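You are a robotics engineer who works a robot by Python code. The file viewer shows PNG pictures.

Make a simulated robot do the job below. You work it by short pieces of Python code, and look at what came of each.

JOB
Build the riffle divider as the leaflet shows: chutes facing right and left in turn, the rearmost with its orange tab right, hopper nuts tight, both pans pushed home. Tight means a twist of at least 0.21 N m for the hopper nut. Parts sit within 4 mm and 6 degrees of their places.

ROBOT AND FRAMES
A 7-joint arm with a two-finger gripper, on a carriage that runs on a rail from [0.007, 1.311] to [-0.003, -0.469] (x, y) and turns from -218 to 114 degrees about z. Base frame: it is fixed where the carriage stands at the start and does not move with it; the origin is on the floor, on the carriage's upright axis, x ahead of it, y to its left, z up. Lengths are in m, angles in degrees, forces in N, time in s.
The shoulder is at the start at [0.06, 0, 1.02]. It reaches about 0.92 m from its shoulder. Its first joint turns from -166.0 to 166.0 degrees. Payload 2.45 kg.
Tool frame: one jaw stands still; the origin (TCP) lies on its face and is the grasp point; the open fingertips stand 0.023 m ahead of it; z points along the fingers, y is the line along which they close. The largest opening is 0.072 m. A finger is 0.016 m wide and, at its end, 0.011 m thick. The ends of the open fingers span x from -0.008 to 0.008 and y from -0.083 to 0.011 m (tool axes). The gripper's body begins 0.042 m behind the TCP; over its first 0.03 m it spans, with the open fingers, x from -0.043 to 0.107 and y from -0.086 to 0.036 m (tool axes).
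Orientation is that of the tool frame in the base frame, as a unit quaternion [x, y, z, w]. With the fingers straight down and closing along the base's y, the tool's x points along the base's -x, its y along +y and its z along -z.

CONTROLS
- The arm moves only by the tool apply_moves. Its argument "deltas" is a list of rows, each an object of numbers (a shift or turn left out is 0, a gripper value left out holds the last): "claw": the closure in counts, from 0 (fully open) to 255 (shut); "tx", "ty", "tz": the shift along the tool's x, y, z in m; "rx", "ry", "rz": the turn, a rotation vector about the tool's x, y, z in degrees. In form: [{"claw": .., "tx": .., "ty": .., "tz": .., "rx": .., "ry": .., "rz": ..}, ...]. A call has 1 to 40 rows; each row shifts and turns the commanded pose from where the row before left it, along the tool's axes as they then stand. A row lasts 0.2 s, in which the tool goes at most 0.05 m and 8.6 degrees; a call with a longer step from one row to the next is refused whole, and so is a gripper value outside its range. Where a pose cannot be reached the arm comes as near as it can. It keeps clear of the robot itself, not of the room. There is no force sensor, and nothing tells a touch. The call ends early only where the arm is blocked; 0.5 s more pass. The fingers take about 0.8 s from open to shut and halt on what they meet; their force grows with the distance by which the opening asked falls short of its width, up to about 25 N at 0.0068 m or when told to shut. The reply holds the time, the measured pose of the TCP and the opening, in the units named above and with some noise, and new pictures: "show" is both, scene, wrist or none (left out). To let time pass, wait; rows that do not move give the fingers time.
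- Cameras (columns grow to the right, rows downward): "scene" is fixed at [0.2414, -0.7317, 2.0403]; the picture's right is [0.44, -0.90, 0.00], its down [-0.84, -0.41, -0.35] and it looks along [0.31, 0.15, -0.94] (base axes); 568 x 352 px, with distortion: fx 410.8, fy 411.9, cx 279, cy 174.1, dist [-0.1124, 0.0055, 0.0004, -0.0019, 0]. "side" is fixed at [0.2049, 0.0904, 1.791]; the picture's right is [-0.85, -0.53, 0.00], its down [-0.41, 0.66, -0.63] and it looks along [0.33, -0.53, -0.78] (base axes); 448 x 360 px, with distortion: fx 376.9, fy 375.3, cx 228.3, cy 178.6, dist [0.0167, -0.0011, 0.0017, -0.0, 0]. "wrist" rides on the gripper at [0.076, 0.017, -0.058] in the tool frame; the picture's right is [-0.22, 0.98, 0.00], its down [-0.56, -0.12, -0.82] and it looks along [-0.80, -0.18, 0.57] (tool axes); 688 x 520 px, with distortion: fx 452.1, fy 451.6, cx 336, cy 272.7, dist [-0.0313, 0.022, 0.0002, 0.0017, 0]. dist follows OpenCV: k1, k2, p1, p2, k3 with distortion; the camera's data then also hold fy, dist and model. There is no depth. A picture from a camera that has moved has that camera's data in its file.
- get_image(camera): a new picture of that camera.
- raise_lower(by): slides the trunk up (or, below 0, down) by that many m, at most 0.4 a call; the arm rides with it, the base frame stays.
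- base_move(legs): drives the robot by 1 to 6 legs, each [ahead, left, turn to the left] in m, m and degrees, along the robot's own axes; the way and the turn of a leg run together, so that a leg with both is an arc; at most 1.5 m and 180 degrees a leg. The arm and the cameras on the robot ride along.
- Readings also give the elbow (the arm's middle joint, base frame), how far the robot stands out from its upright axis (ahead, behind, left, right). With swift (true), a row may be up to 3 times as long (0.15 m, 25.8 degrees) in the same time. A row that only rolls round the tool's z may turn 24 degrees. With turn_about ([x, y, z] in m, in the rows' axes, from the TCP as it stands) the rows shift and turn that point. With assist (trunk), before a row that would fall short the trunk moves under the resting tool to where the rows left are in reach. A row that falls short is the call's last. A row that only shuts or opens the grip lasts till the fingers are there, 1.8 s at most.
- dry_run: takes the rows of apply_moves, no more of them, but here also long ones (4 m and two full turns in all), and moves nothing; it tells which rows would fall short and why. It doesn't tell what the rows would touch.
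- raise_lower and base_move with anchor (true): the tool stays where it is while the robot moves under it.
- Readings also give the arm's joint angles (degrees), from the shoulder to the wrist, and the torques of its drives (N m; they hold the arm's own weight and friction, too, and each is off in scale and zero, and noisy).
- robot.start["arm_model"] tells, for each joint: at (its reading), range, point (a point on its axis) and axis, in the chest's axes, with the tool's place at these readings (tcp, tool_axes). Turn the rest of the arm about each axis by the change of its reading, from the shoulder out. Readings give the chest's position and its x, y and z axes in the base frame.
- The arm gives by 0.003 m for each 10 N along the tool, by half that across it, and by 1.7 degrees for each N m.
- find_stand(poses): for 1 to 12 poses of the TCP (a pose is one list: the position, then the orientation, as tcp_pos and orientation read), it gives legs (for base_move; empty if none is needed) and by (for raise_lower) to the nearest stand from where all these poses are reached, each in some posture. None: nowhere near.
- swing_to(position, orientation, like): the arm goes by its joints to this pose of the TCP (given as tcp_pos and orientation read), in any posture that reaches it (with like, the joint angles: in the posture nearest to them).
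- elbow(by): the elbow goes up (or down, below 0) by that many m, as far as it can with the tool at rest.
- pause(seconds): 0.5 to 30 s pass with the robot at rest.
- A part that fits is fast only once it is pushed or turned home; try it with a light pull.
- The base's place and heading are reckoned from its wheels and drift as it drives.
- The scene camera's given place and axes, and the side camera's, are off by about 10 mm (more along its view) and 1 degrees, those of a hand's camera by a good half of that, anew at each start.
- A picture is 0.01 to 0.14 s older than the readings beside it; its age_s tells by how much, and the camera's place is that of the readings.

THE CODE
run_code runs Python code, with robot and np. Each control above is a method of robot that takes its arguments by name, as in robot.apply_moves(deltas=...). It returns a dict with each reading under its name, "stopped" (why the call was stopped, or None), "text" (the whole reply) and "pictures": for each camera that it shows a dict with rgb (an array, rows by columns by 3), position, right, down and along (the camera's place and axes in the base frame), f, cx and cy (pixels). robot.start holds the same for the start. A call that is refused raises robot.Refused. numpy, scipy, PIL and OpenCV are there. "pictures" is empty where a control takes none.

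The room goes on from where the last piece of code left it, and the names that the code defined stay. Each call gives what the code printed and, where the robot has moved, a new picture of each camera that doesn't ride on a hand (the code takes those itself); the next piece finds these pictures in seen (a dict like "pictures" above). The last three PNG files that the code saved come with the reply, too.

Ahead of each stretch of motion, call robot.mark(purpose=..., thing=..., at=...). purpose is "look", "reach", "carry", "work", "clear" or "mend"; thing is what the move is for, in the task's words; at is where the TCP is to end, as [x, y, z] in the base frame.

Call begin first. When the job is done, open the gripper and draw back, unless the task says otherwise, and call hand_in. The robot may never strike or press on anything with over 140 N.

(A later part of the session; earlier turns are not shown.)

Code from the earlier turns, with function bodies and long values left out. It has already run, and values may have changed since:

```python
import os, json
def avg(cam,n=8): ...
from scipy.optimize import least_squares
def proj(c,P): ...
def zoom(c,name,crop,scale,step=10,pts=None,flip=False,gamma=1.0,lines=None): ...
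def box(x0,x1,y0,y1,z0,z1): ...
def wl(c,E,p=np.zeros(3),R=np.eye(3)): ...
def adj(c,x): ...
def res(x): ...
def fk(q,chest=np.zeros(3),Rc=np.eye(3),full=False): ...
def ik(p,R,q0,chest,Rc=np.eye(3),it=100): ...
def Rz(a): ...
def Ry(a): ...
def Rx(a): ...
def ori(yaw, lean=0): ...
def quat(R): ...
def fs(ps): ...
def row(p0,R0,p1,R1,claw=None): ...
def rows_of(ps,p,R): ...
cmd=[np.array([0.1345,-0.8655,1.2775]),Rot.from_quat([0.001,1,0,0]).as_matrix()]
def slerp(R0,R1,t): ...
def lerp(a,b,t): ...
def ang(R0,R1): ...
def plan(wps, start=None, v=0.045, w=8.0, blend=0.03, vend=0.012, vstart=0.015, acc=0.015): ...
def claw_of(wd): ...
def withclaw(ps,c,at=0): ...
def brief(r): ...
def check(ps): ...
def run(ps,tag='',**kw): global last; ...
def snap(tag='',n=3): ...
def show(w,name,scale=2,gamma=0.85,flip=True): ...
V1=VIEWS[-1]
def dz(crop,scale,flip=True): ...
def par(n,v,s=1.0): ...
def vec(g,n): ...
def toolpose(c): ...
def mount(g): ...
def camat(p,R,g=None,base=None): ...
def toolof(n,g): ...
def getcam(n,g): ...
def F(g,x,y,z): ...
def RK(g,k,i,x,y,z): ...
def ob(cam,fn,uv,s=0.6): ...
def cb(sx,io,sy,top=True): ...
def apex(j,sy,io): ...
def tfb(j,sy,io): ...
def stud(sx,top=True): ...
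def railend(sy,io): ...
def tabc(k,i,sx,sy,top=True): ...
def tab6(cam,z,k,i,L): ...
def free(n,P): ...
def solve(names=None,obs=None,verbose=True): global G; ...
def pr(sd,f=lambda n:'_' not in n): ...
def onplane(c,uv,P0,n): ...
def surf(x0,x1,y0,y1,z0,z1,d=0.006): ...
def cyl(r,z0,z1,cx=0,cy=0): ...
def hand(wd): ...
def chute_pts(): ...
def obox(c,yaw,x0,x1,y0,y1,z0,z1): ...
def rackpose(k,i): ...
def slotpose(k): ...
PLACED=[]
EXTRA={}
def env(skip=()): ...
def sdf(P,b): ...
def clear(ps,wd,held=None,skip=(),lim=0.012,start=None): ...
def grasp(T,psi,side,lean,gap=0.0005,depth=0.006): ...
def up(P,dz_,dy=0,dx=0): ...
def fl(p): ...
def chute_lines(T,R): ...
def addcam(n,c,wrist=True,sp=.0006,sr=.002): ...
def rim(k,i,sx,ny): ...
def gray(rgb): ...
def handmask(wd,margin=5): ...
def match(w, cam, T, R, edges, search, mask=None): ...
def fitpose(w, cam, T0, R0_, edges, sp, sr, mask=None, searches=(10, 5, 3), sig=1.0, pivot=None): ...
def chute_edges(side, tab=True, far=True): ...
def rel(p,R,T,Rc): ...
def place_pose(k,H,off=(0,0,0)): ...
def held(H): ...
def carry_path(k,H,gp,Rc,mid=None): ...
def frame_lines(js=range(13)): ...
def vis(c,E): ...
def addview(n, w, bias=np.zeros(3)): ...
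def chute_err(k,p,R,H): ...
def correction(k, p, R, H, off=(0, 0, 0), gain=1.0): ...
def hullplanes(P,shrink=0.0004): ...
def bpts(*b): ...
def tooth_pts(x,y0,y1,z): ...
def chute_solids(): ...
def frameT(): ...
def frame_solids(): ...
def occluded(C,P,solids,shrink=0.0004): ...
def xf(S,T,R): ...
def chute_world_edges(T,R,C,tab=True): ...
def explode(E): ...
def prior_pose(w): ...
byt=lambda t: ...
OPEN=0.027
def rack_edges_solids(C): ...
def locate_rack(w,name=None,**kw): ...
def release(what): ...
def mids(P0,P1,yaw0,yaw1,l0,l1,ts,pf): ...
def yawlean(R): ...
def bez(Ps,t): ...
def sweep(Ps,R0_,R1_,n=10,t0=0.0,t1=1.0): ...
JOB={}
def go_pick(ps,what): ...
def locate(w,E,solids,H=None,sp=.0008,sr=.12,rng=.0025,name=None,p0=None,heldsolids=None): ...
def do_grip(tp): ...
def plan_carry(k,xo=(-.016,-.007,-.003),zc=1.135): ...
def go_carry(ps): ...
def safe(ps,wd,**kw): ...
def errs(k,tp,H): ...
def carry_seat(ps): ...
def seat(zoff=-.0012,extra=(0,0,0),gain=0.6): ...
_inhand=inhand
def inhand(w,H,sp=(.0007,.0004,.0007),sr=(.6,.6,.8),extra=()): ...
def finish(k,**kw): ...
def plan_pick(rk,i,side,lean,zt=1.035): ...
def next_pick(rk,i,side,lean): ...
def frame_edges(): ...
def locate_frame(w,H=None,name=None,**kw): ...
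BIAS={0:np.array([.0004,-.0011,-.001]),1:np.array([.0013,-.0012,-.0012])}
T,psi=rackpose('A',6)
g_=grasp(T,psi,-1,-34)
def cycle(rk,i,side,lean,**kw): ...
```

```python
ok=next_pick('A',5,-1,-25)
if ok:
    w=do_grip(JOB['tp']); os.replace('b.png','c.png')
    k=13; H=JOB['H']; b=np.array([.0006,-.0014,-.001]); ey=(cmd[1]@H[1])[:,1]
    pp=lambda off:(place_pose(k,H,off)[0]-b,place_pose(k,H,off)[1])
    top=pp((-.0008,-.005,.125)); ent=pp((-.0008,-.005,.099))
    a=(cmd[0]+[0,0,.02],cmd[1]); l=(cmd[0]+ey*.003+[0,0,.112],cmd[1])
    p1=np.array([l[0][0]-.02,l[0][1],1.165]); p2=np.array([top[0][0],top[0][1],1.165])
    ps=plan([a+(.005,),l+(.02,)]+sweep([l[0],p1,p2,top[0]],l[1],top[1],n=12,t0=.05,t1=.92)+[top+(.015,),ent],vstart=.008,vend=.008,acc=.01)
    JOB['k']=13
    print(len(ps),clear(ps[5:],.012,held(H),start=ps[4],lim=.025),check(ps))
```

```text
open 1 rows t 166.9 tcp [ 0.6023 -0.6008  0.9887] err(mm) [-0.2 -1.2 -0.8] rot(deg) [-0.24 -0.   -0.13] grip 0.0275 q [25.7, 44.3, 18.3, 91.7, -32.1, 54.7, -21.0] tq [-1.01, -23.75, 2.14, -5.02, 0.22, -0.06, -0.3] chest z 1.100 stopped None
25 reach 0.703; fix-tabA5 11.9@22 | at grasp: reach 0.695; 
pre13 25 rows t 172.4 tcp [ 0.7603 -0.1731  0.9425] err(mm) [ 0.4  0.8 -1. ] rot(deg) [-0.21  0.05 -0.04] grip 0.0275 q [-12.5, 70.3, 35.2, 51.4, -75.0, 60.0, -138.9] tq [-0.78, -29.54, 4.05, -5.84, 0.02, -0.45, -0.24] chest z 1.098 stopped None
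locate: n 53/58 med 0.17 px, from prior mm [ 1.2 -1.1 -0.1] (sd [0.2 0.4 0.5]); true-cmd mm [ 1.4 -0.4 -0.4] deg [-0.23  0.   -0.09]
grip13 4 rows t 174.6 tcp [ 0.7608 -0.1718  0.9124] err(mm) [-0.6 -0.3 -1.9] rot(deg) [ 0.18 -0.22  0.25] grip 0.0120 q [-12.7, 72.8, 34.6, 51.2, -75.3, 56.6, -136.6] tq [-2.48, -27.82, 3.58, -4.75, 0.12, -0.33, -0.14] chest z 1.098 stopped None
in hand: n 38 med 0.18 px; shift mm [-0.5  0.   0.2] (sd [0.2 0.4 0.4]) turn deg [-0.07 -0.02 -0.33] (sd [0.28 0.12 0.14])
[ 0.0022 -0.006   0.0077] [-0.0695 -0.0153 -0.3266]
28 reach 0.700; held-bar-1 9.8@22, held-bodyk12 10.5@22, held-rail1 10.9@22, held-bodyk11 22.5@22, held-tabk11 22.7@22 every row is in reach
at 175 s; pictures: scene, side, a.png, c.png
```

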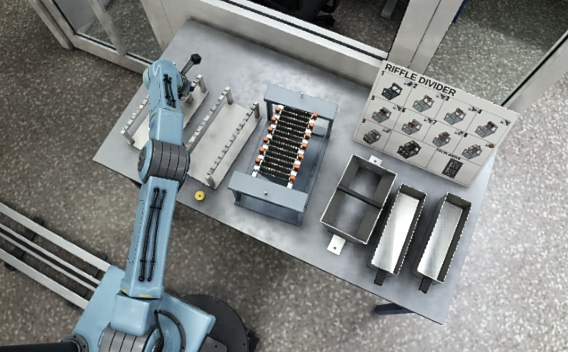

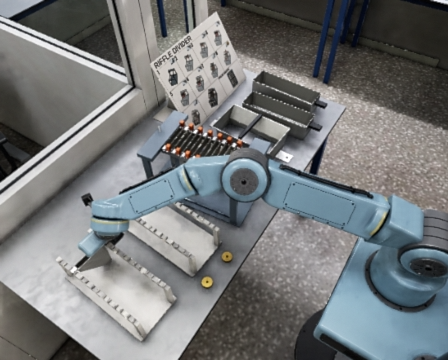

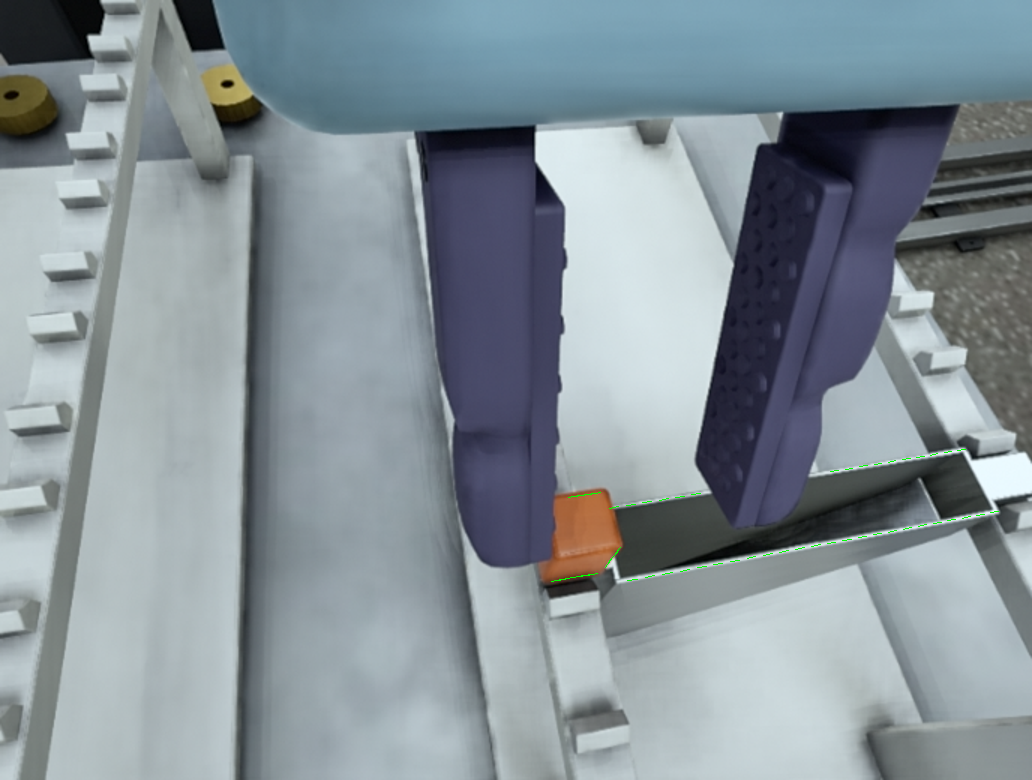

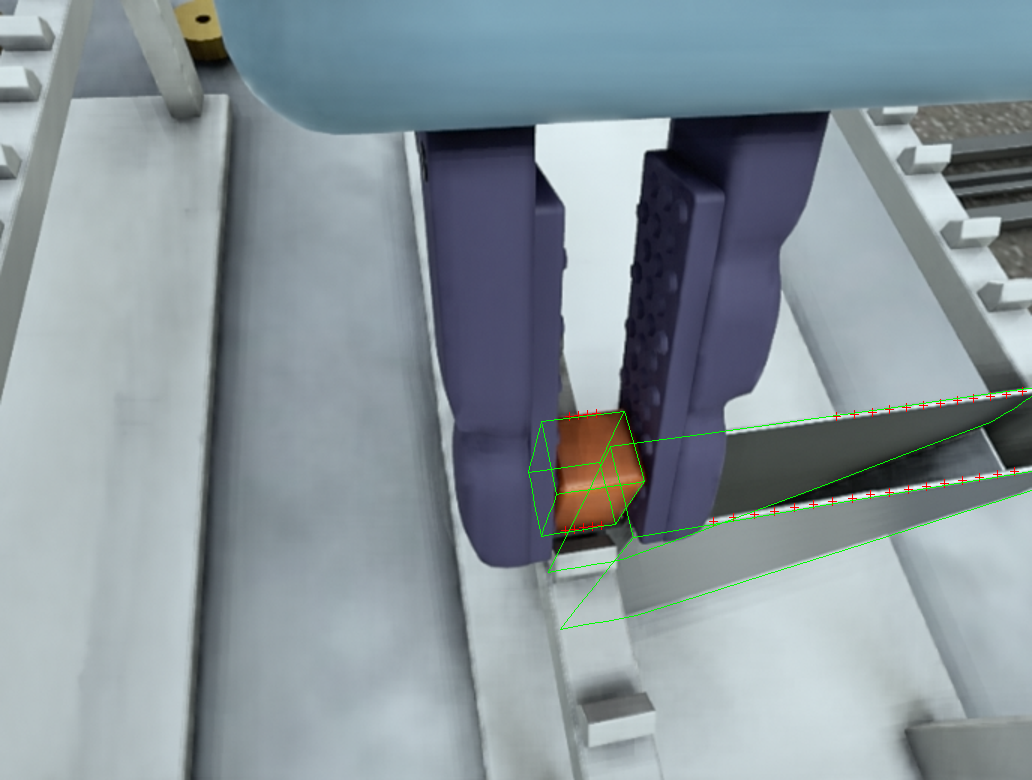

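```python
robot.mark(purpose='carry',thing='fourteenth chute',at=fl(place_pose(13,JOB['H'])[0]))
run(ps,'ent13'); w=snap('ent13')
sd_=np.sign((JOB['H'][1].T@(getcam('T',G)['position']-JOB['H'][0]))[0])
ex=[([sd_*.008,.010,-.11],[sd_*.008,.029,-.11],'step',8),([sd_*.008,.034,-.11+.003*74/68.5],[sd_*.008,.095,-.11+.064*74/68.5],'step',14)]
H,U=_inhand(w,JOB['H'],(.0003,.0003,.0003),(.3,.3,.5),ex)
tp=locate_frame(w,H,'a.png',sp=(.001,.001,.0007)); print(chute_err(13,*tp,H)); print(chute_err(13,*tp,JOB['H']))
c=camat(*tp)
zoom(w,'b.png',(120,40,400,240),5,flip=True,gamma=0.7,lines=wl(getcam('T',G),chute_lines(*H))+wl(c,vis(c,frame_lines([12]))),step=0)
zoom(w,'c.png',(120,40,400,240),5,flip=True,gamma=0.7,step=0)
```

```text
ent13 28 rows t 180.6 tcp [ 0.5788 -0.4992  1.0862] err(mm) [ 0.2 -0.6 -1.5] rot(deg) [0.26 0.13 0.07] grip 0.0120 q [8.3, 41.8, 10.0, 78.4, -41.2, 103.3, -35.4] tq [-1.61, -23.93, 1.31, -6.55, 0.09, 0.41, -0.18] chest z 1.099 stopped None
in hand: n 60 med 0.19 px; shift mm [-0.3 -0.   0.1] (sd [0.1 0.3 0.3]) turn deg [-0.17  0.28 -0.1 ] (sd [0.23 0.09 0.11])
locate: n 53/54 med 0.65 px, from prior mm [-0.2 -0.  -0.1] (sd [0.3 0.4 0.5]); true-cmd mm [-0.4 -0.2 -1. ] deg [0.26 0.2  0.08]
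near lug [-1.4 -3.4 99.2] far lug [-1.4 -3.4 98.3] outlet [-1.2 -2.7 99. ]
near lug [-1.8 -3.5 99. ] far lug [-1.6 -3.5 98.5] outlet [-2.  -3.1 98.9]
at 181 s; pictures: scene, side, a.png, b.png, c.png
```

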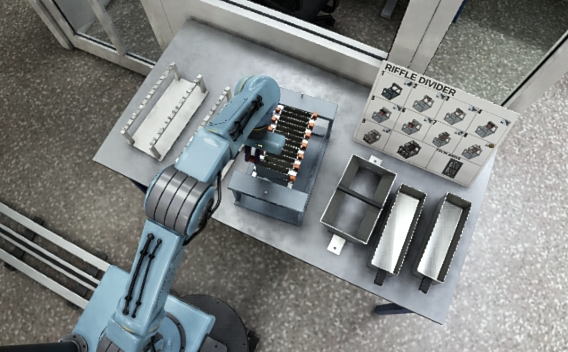

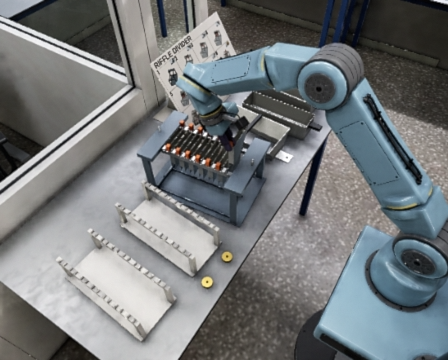

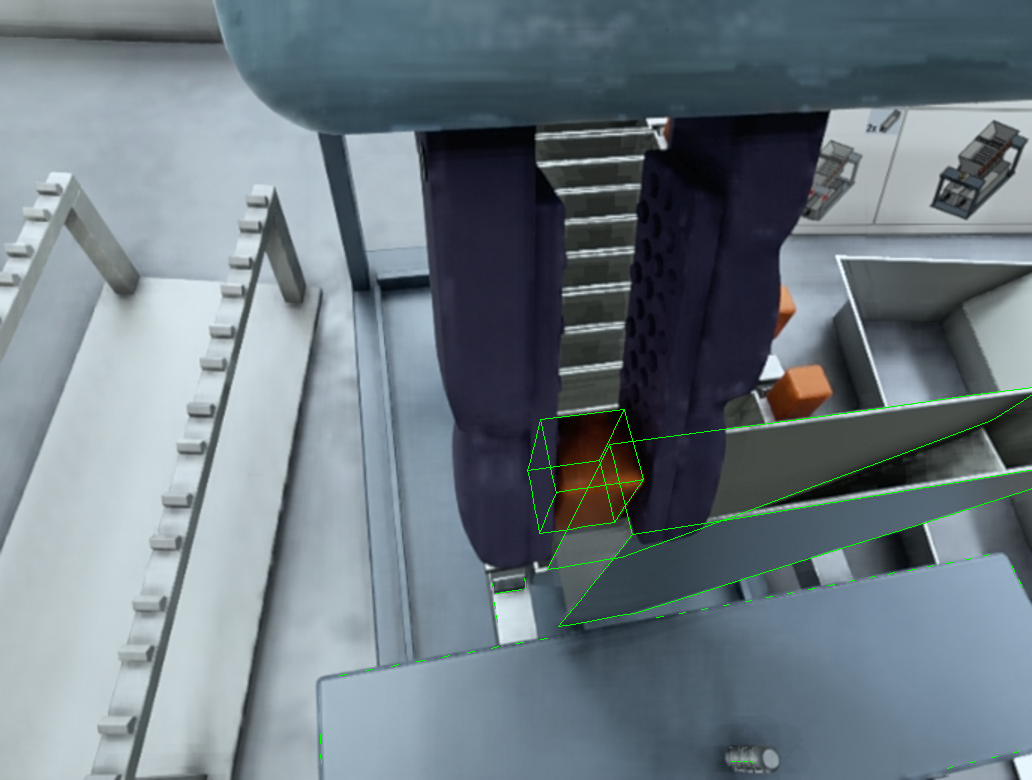

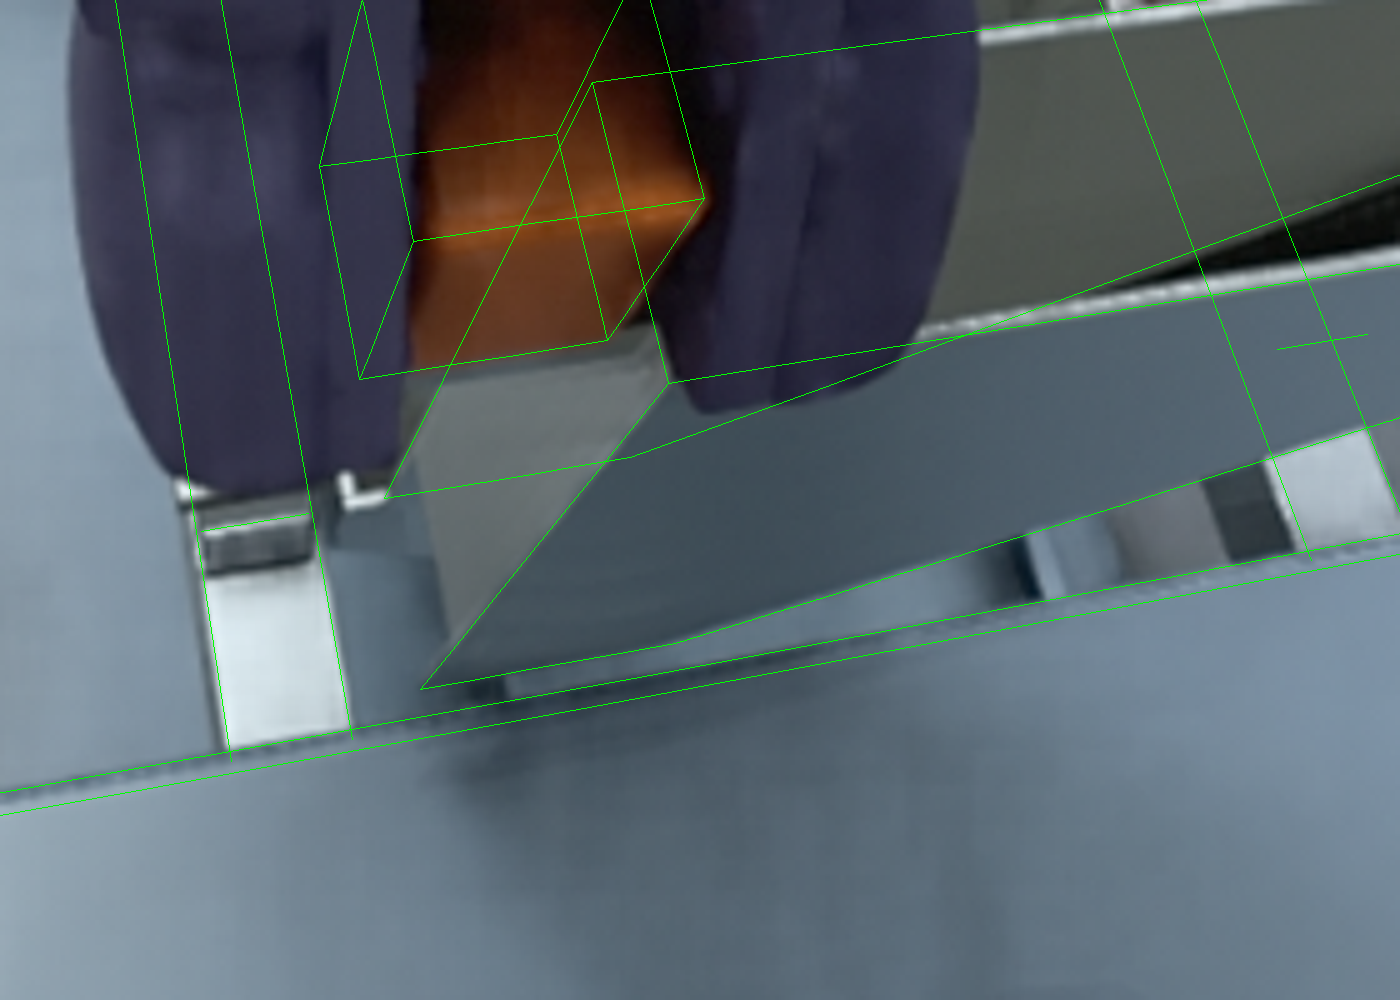

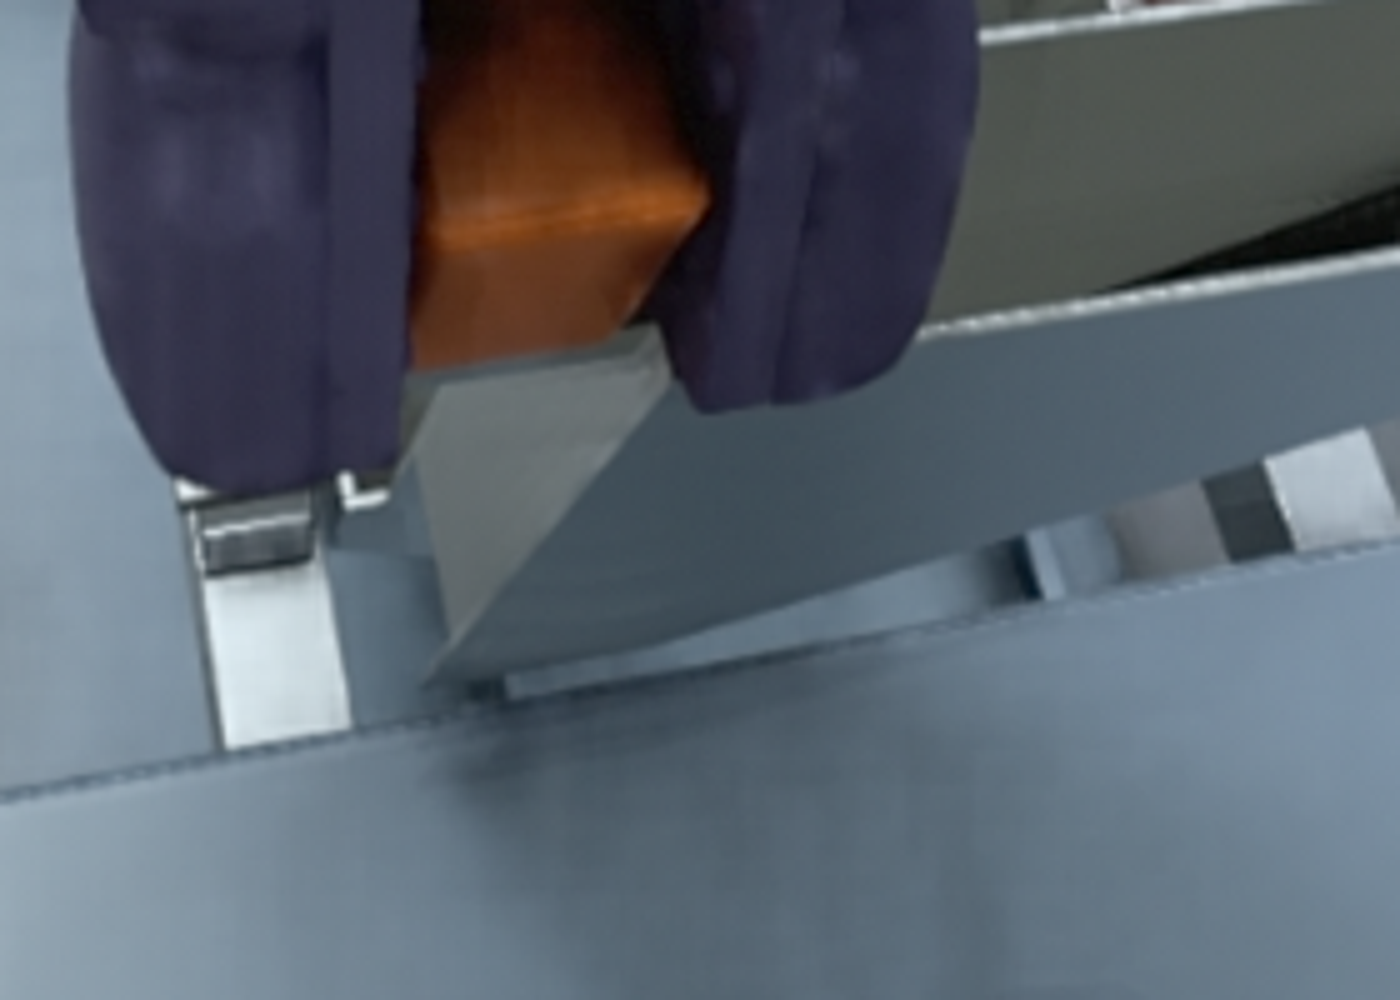

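```python
JOB['H']=H
hv=correction(13,*tp,H,(-.0009,-.0018,.016),gain=.6); m_=correction(13,*tp,H,(-.0009,-.003,.07),gain=.6)
ps=plan([m_+(.01,),hv],v=0.018,vstart=.006,vend=.008,acc=.005); print(len(ps))
run(ps,'hov13'); w=snap('hov13')
H,U=inhand(w,H,sp=(.0003,.0003,.0003),sr=(.5,.4,.6)); JOB['H']=H
JOB['tp']=tp=locate_frame(w,H,'a.png',sp=(.001,.001,.0007)); print(chute_err(13,*tp,H))
```

```text
7
hov13 7 rows t 182.3 tcp [ 0.5792 -0.4981  1.0034] err(mm) [ 0.2 -1.4 -1.1] rot(deg) [ 0.18 -0.15  0.02] grip 0.0120 q [8.1, 47.7, 9.7, 82.5, -36.9, 89.9, -28.0] tq [-1.55, -25.38, 0.59, -5.59, 0.04, 0.44, -0.17] chest z 1.099 stopped None
in hand: n 43 med 0.12 px; shift mm [-0.   0.   0.1] (sd [0.1 0.3 0.3]) turn deg [-0.08 -0.03 -0.05] (sd [0.27 0.12 0.14])
locate: n 31/39 med 0.27 px, from prior mm [ 1.2 -0.8 -0.5] (sd [0.2 0.2 0.3]); true-cmd mm [ 1.2 -1.4 -0.9] deg [ 0.19 -0.1   0.13]
near lug [ 0.8 -3.1 16.1] far lug [ 0.8 -3.1 15.8] outlet [ 1.2 -2.9 16. ]
at 182 s; pictures: scene, side, a.png
```

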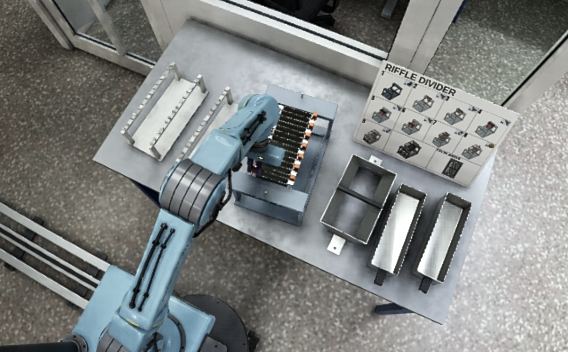

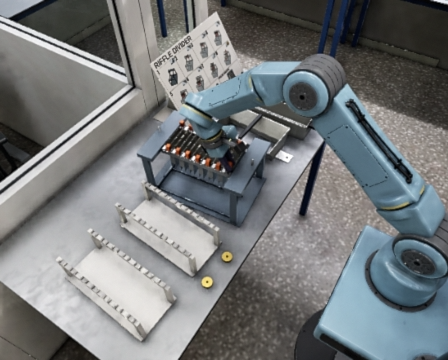

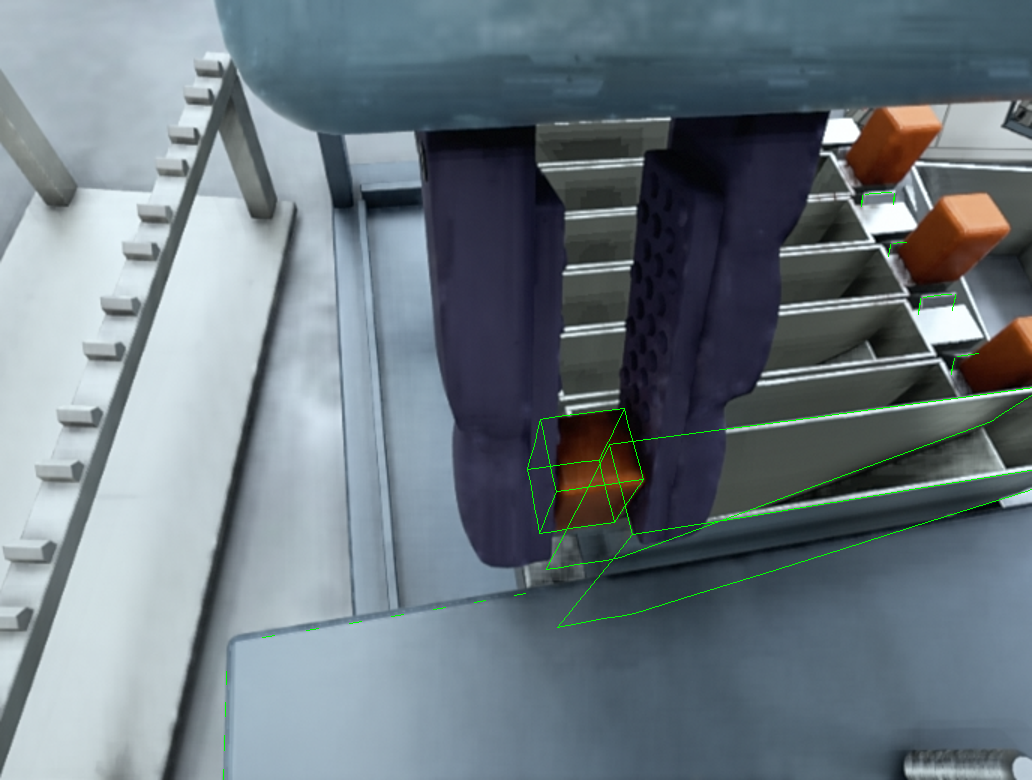

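```python
w=seat(extra=(0,-.0003,0))
```

```text
move [ -0.6   2.9 -17.3] [-0.11  0.17  0.  ]
seat13 4 rows t 183.3 tcp [ 0.5787 -0.4944  0.9853] err(mm) [ 0.4 -0.5 -1.9] rot(deg) [ 0.18 -0.32  0.04] grip 0.0120 q [7.9, 49.2, 9.7, 83.0, -36.2, 87.4, -26.5] tq [-1.42, -25.22, 0.57, -5.36, 0.11, 0.41, -0.15] chest z 1.099 stopped None
in hand: n 43 med 0.34 px; shift mm [-0. -0. -0.] (sd [0.1 0.3 0.3]) turn deg [-0.17 -0.05  0.  ] (sd [0.27 0.12 0.14])
locate: n 30/31 med 0.25 px, from prior mm [ 0.  -0.4  0.8] (sd [0.2 0.2 0.3]); true-cmd mm [ 0.4 -0.6 -0.1] deg [ 0.19 -0.3   0.19]
near lug [-0.2  0.7 -0.4] far lug [-0.1  0.7 -0.8] outlet [ 0.2  1.  -0.5]
at 183 s; pictures: scene, side, b.png
```

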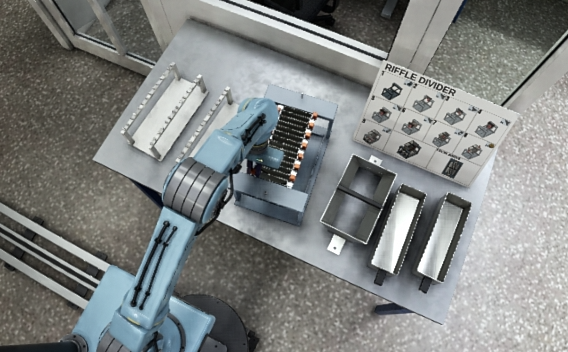

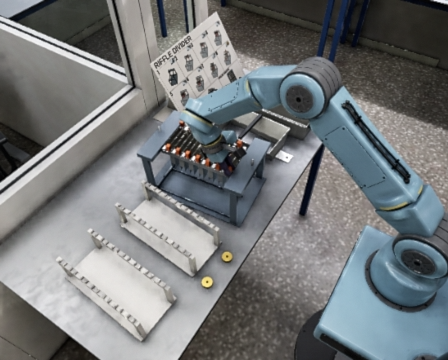

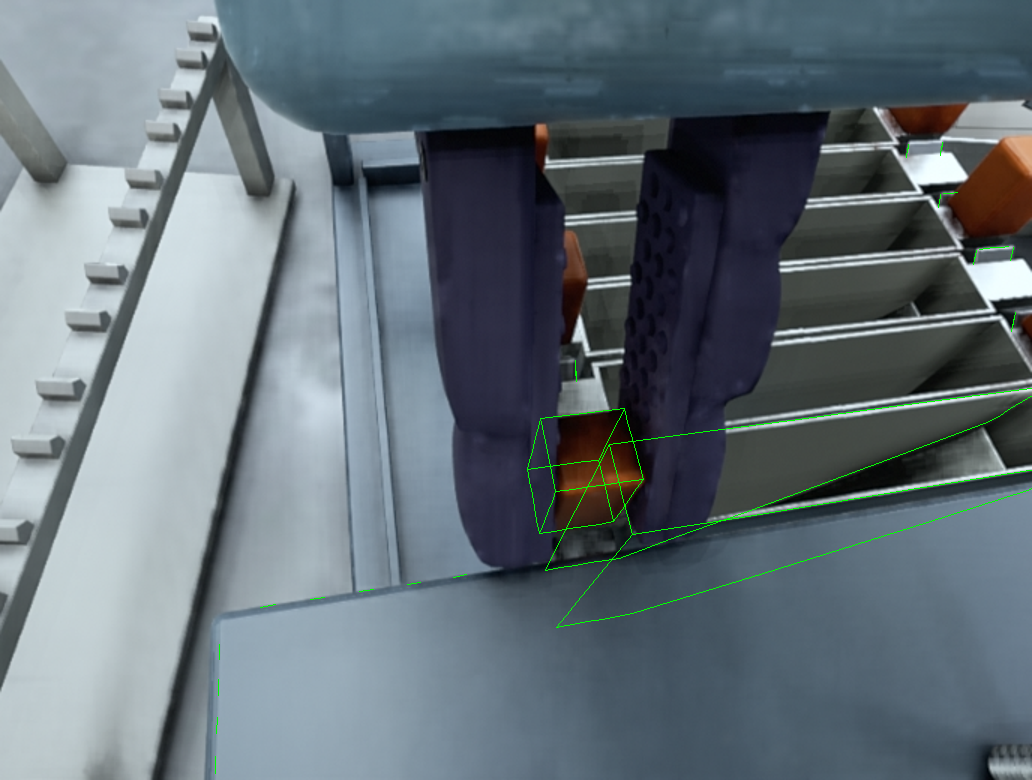

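```python
zoom(V1,'a.png',(60,0,300,230),5.5,flip=True,gamma=0.7)
zoom(byt('hov12'),'b.png',(0,60,210,290),5.5,flip=True,gamma=0.7)
zoom(byt('hov4'),'c.png',(0,0,130,150),6,flip=True,gamma=0.7)
```

```text
at 183 s; pictures: a.png, b.png, c.png
```

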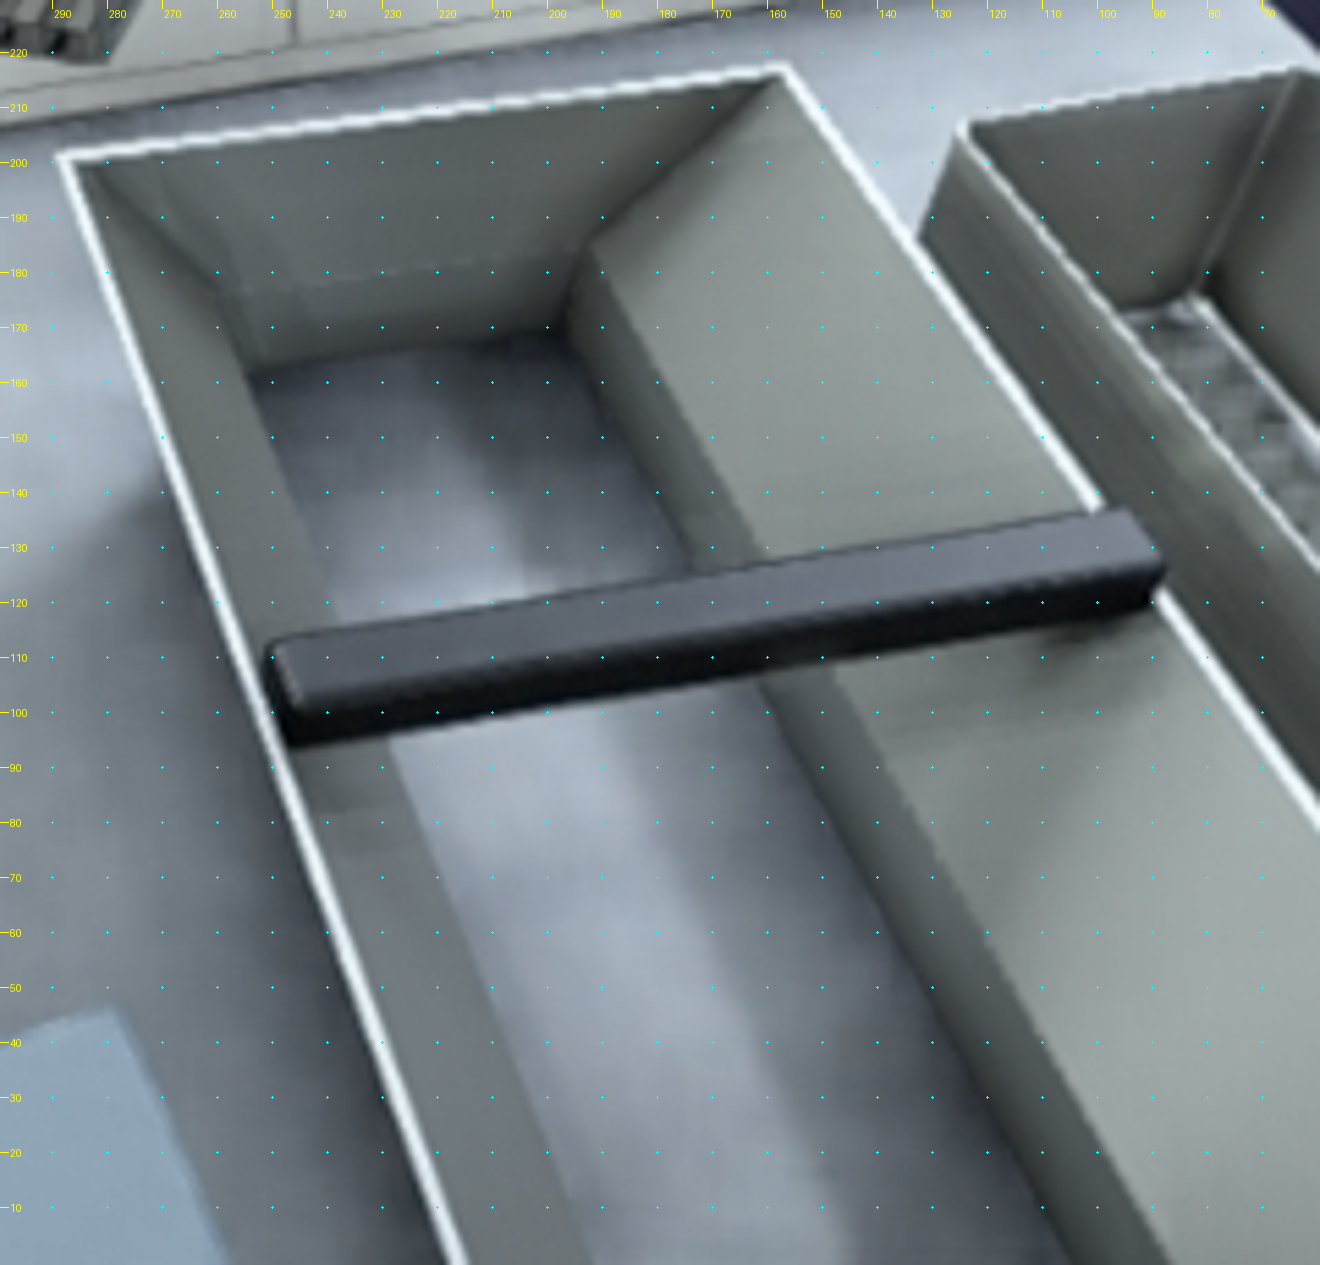

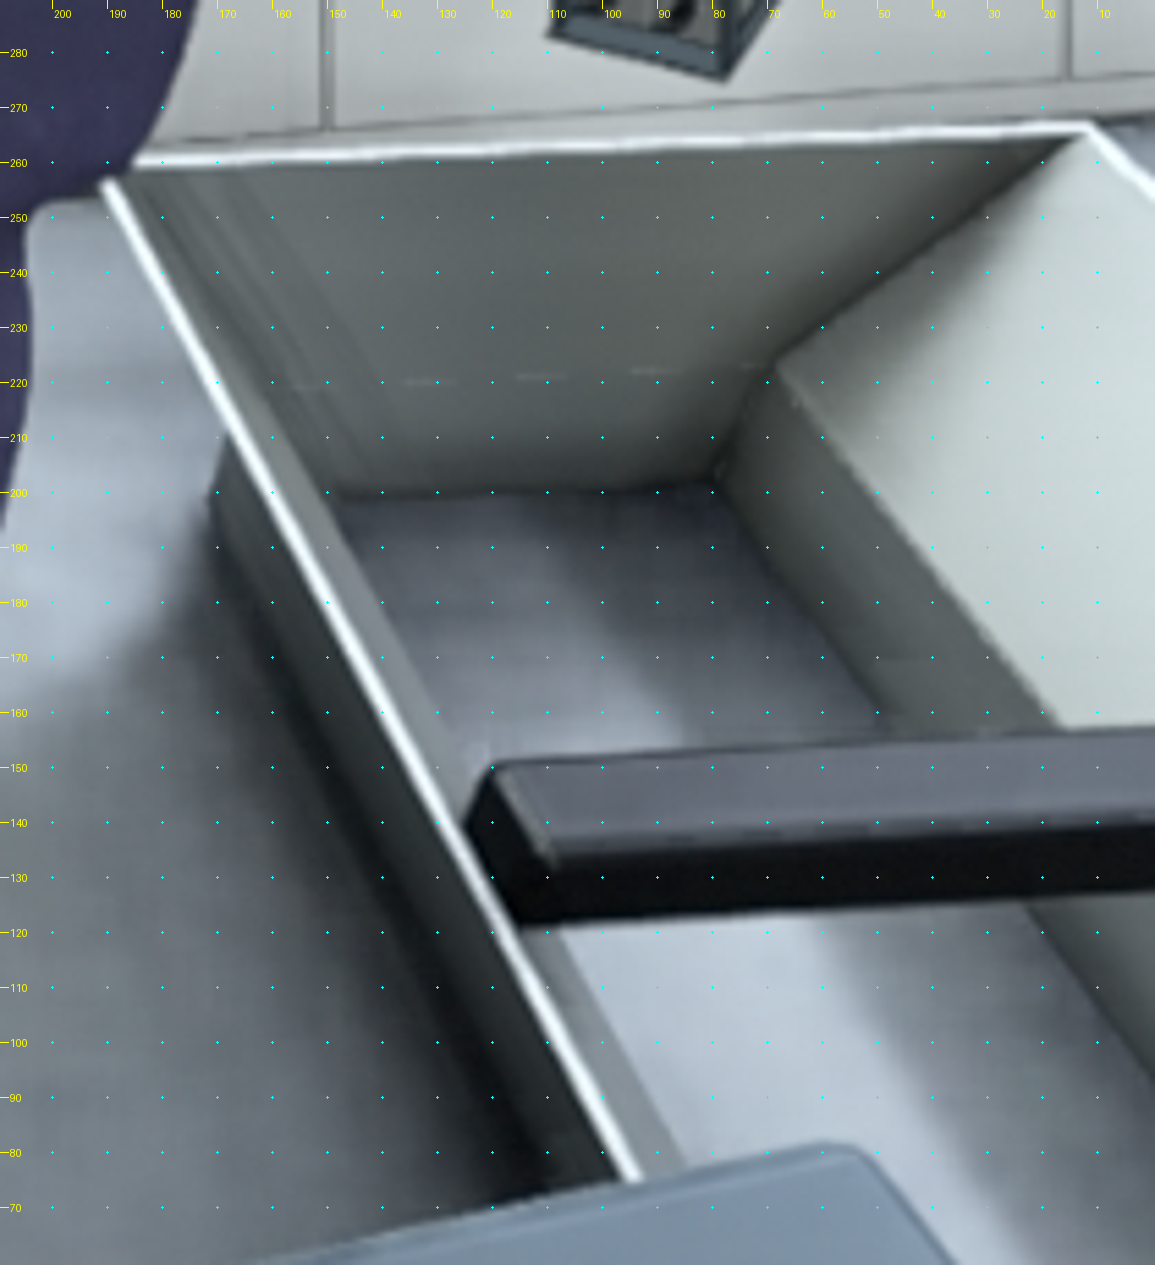

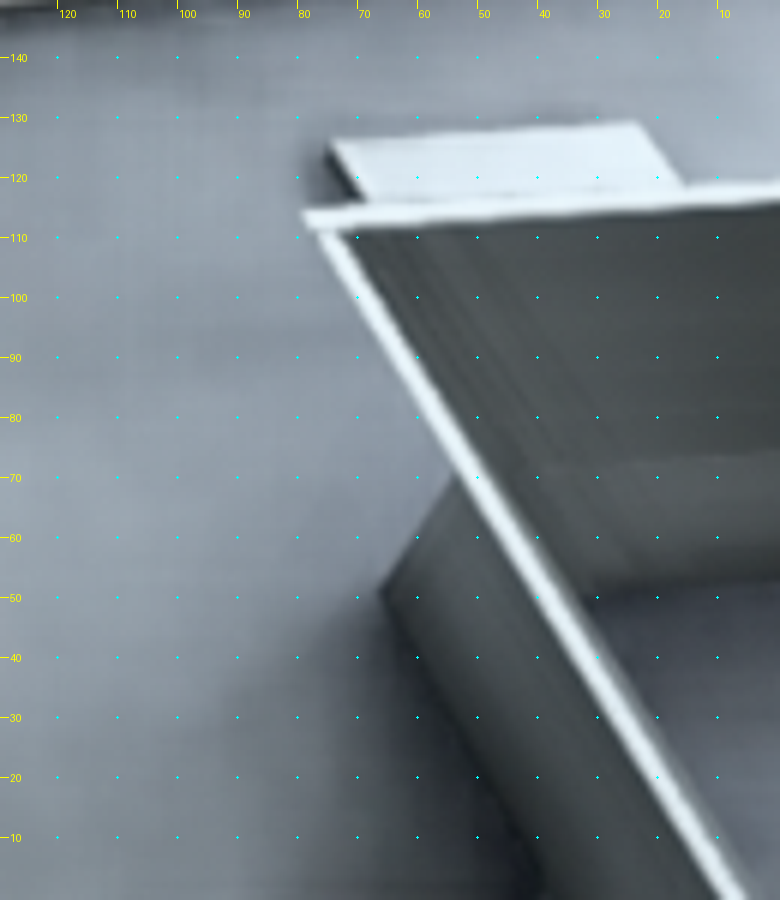

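```python
def fitobj(par0,obs,sig=None):
    names=list(par0); mu=np.array([par0[n][0] for n in names]); sg=np.array([par0[n][1] for n in names])
    def res(x,raw=False):
        g=dict(zip(names,x)); r=np.array([(proj(c,fn(g))[0]-uv)/s for c,fn,uv,s in obs])
        if raw: return r
        r=r.ravel(); return np.r_[np.sign(r)*np.sqrt(4.5*(np.sqrt(1+r*r/2.25)-1)),(x-mu)/sg]
    o=least_squares(res,mu,x_scale=.001); sd=np.sqrt(np.diag(np.linalg.pinv(o.jac.T@o.jac))); r=res(o.x,True)
    print('rms',np.sqrt((r**2).mean()).round(2),'worst',[(i,np.round(r[i],1)) for i in np.argsort(-np.abs(r).max(1))[:4]])
    print('; '.join('%s %.4f(%.1f)'%(n,v,s*1000) for n,v,s in zip(names,o.x,sd))); return dict(zip(names,o.x))
def HP(g,x,y,z):
    c,s=np.cos(g['yaw']),np.sin(g['yaw']); return np.array([g['x']+c*x-s*y,g['y']+s*x+c*y,g['z']+z])
hp0=dict(x=(.672,.05),y=(-.803,.05),yaw=(-.04,.2),z=(.781,.01),hx=(.12,.02),hy=(.075,.02),hh=(.067,.02),ty=(.043,.02),th=(.022,.02),bw=(.008,.01),bt=(.076,.02),bb=(.066,.02),bl=(.074,.02),fl=(.175,.02),fw=(.02,.01),ft=(.003,.001),xs=(.1603,.0005))
rimc=lambda sx,sy:(lambda g:HP(g,sx*g['hx'],sy*g['hy'],g['hh']))
thr=lambda sx,sy,top,o=0:(lambda g:HP(g,sx*(g['hx']+o),sy*(g['ty']+o),g['th'] if top else 0))
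bar=lambda sx,sy,top:(lambda g:HP(g,sx*g['bw'],sy*g['bl'],g['bt'] if top else g['bb']))
flg=lambda sx,sy:(lambda g:HP(g,sx*g['fl'],sy*g['fw'],g['ft']))
hole=lambda sx:(lambda g:HP(g,sx*g['xs'],0,g['ft']))
HO=[]
def ho(c,z,L,s=.7):
    for fn,a in L: HO.append((c,fn,np.array(z(*a)),s))
ho(getcam('v1',G),dz((60,0,300,230),5.5),[(rimc(1,1),(62,158)),(rimc(1,-1),(783,68)),(thr(1,-1,1,-.0007),(590,243)),(thr(1,-1,0,-.0007),(565,327)),(bar(1,1,1),(272,637)),(bar(-1,1,1),(302,713)),(bar(-1,1,0),(290,752)),(bar(1,-1,1),(1128,505)),(bar(-1,-1,1),(1168,565)),(bar(-1,-1,0),(1150,607))])
ho(camat(*byt('hov12')['true']),dz((0,60,210,290),5.5),[(rimc(1,-1),(1088,128)),(thr(1,-1,1,-.0007),(776,365)),(thr(1,-1,0,-.0007),(716,480)),(thr(1,1,0,.0007),(207,502)),(bar(1,1,1),(492,761)),(bar(-1,1,1),(556,864)),(bar(-1,1,0),(519,929)),(bar(1,1,0),(463,828))],1)
ho(camat(*byt('hov4')['true']),dz((0,0,130,150),6),[(rimc(1,1),(314,220)),(thr(1,1,0,.0007),(379,593)),(flg(1,1),(331,143)),(flg(1,-1),(640,122))],1.2)
ho(getcam('start2',G),dz((220,110,500,310),5),[(rimc(-1,1),(35,633)),(rimc(-1,-1),(556,573)),(rimc(1,1),(107,163)),(rimc(1,-1),(510,128)),(hole(-1),(324,855)),(flg(-1,1),(255,911)),(flg(-1,-1),(394,889)),(thr(-1,1,0,.0007),(184,779)),(thr(-1,-1,0,.0007),(466,747)),(thr(-1,-1,1,.0007),(464,692)),(bar(-1,1,0),(81,384)),(bar(-1,-1,0),(520,336))])
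ho(getcam('S',G),dz((310,140,490,310),7,False),[(rimc(-1,1),(72,568)),(rimc(-1,-1),(392,726)),(rimc(1,1),(301,102)),(rimc(1,-1),(606,238)),(hole(-1),(174,756)),(hole(1),(457,149)),(flg(-1,1),(119,764)),(flg(-1,-1),(203,807)),(flg(1,1),(429,105)),(flg(1,-1),(507,141))])
ho(getcam('W0',G),dz((80,190,330,460),5),[(rimc(-1,1),(731,980)),(rimc(-1,-1),(1175,933)),(rimc(1,-1),(817,588)),(hole(-1),(965,1200)),(flg(-1,1),(928,1243)),(flg(-1,-1),(1046,1231)),(thr(-1,1,0,.0007),(781,1143)),(thr(-1,-1,0,.0007),(1024,1113))],1)
ho(getcam('D',G),dz((50,100,300,350),5,False),[(hole(-1),(1185,287)),(rimc(-1,-1),(1200,144)),(rimc(1,-1),(924,25)),(rimc(1,1),(813,133))])
HG=fitobj(hp0,HO)
```

```text
rms 0.56 worst [(np.int64(7), array([1.5, 0.2])), (np.int64(49), array([-1.3,  0.3])), (np.int64(55), array([-1.2,  0.2])), (np.int64(8), array([-0.4, -1.1]))]
x 0.6714(0.3); y -0.8027(0.3); yaw -0.0406(1.3); z 0.7801(0.6); hx 0.1207(0.3); hy 0.0749(0.3); hh 0.0692(0.6); ty 0.0425(0.3); th 0.0251(0.9); bw 0.0063(0.2); bt 0.0780(0.6); bb 0.0673(0.6); bl 0.0722(0.2); fl 0.1750(0.5); fw 0.0200(0.4); ft 0.0032(0.6); xs 0.1601(0.4)
at 183 s; pictures: none, as the robot has not moved
```

```python
TABLE=0.780
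def hop_boxes(T,yaw):
    g=HG; E={}
    for s in(-1,1):
        E['hopend%d'%s]=obox(T,yaw,s*(g['hx']-.001),s*(g['hx']+.001),-g['hy'],g['hy'],0,g['hh'])
        E['hopside%d'%s]=obox(T,yaw,-g['hx'],g['hx'],s*g['ty'],s*g['hy'],g['th'],g['hh'])
        E['hopfl%d'%s]=obox(T,yaw,s*g['hx'],s*g['fl'],-g['fw'],g['fw'],0,g['ft'])
    E['hopbar']=obox(T,yaw,-g['bw'],g['bw'],-g['bl'],g['bl'],g['bb'],g['bt']); return E
HT=np.array([HG['x'],HG['y'],HG['z']]); HY=np.degrees(HG['yaw'])
EXTRA.update(hop_boxes(HT,HY)); EXTRA['pans']=obox([0,0,0],0,.46,.82,-1.14,-.885,TABLE,.862)
release('fourteenth chute'); PLACED.append(13)
Rg=ori(HY+90); gp=(HT+[0,0,(HG['bt']+HG['bb'])/2+.010]+Rg[:,1]*(HG['bw']+.0005),Rg)
pb=np.array([.0005,-.0013,-.0012]); pre=up((gp[0]-pb,Rg),.03,.004)
a=up(cmd,.008,.002); b=up(cmd,.03,.003); c_=up(pre,.05)
Ps=[b[0],b[0]+[0,0,.06],[c_[0][0],c_[0][1]+.02,1.11],c_[0]]
ps=plan([a+(.004,),b+(.015,)]+sweep(Ps,b[1],Rg)+[c_+(.015,),pre],vstart=.01)
print(len(ps),clear(ps[2:],OPEN,start=ps[1],lim=.025),check(ps+[gp]))
```

```text
open 1 rows t 183.9 tcp [ 0.5785 -0.4945  0.9855] err(mm) [ 0.2 -0.6 -1.7] rot(deg) [ 0.17 -0.1   0.04] grip 0.0272 q [7.8, 49.3, 9.6, 82.9, -36.3, 87.8, -26.6] tq [-1.3, -24.88, 0.73, -5.16, 0.05, 0.38, -0.2] chest z 1.099 stopped None
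15 reach 0.691; fix-hopbar 13.8@12, mov-hopbar 15.9@12, fix-tabk13 23.6@0 every row is in reach
at 184 s; pictures: scene, side
```

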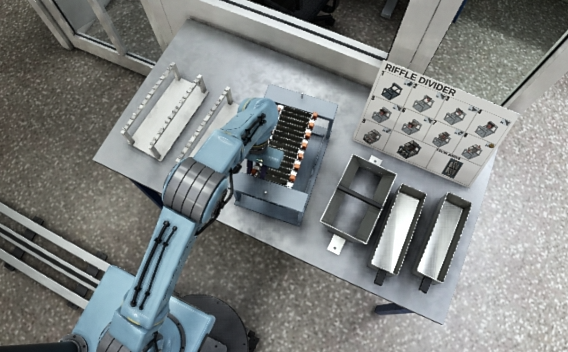

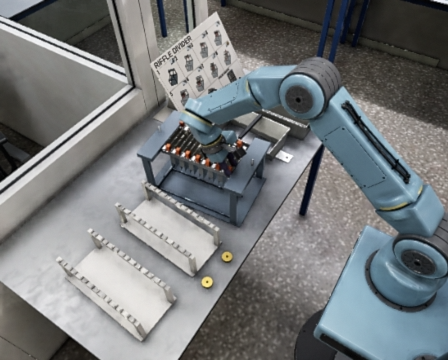

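```python
robot.mark(purpose='reach',thing='hopper',at=fl(gp[0]))
run(ps,'preH'); w=snap('preH')
def hop_edges():
    g=HG; E=[]; hx,hy,hh=g['hx'],g['hy'],g['hh']
    for s in(-1,1):
        E+=[([-hx,s*hy,hh],[hx,s*hy,hh],'ridge',60),([s*hx,-hy,hh],[s*hx,hy,hh],'ridge',30)]
        E+=[([s*(g['bw']-.0003),-g['bl']+.003,g['bt']-.0003],[s*(g['bw']-.0003),g['bl']-.003,g['bt']-.0003],'step',40),([s*g['bw'],-g['bl']+.003,g['bb']+.0003],[s*g['bw'],g['bl']-.003,g['bb']+.0003],'step',40)]
        E+=[([-hx+.005,s*(g['ty']-.0007),0],[hx-.005,s*(g['ty']-.0007),0],'step',30)]
    return E
def hop_solids():
    g=HG; S=[bpts(-g['bw'],g['bw'],-g['bl'],g['bl'],g['bb'],g['bt'])]; hx=g['hx']; t=.0007
    for s in(-1,1):
        S+=[np.array([[x,s*(y+d),z] for x in(-hx,hx) for y,z in((g['ty'],g['th']),(g['hy'],g['hh']-.001)) for d in(-t,t)]),bpts(-hx,hx,s*(g['ty']-t),s*(g['ty']+t),0,g['th'])]
        S+=[np.array([[s*(hx+d),u*y,z] for d in(-t,t) for u in(-1,1) for y,z in((g['ty'],0),(g['ty'],g['th']),(g['hy'],g['hh']-.001))]),bpts(s*hx,s*g['fl'],-g['fw'],g['fw'],0,g['ft'])]
    return S
def xe(E,T,R): return [(R@np.array(a)+T,R@np.array(b)+T,k,n) for a,b,k,n in E]
tp=locate(w,xe(hop_edges(),HT,Rz(HY)),xf(hop_solids(),HT,Rz(HY)),name='a.png',sp=(.0015,.0015,.0008),sr=(.1,.1,.2),rng=.004)
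Sn=avg('scene',4); Dn=avg('side',4)
zoom(Sn,'b.png',(220,75,350,230),7,step=0); zoom(Dn,'c.png',(130,100,280,235),7,step=0)
```

```text
preH 15 rows t 187.4 tcp [ 0.6616 -0.8005  0.8921] err(mm) [ 1.6  0.4 -1.8] rot(deg) [ 0.16 -0.   -0.1 ] grip 0.0272 q [38.2, 71.5, 24.2, 50.9, -46.2, 72.8, -125.0] tq [-0.96, -29.72, 2.9, -5.63, 0.22, -0.17, -0.22] chest z 1.100 stopped None
locate: n 44/112 med 0.10 px, from prior mm [-0.3 -2.2 -0.4] (sd [0.2 0.4 0.4]); true-cmd mm [ 1.  -1.8 -1.8] deg [ 0.04 -0.07 -0.14]
at 187 s; pictures: scene, side, a.png, b.png, c.png
```

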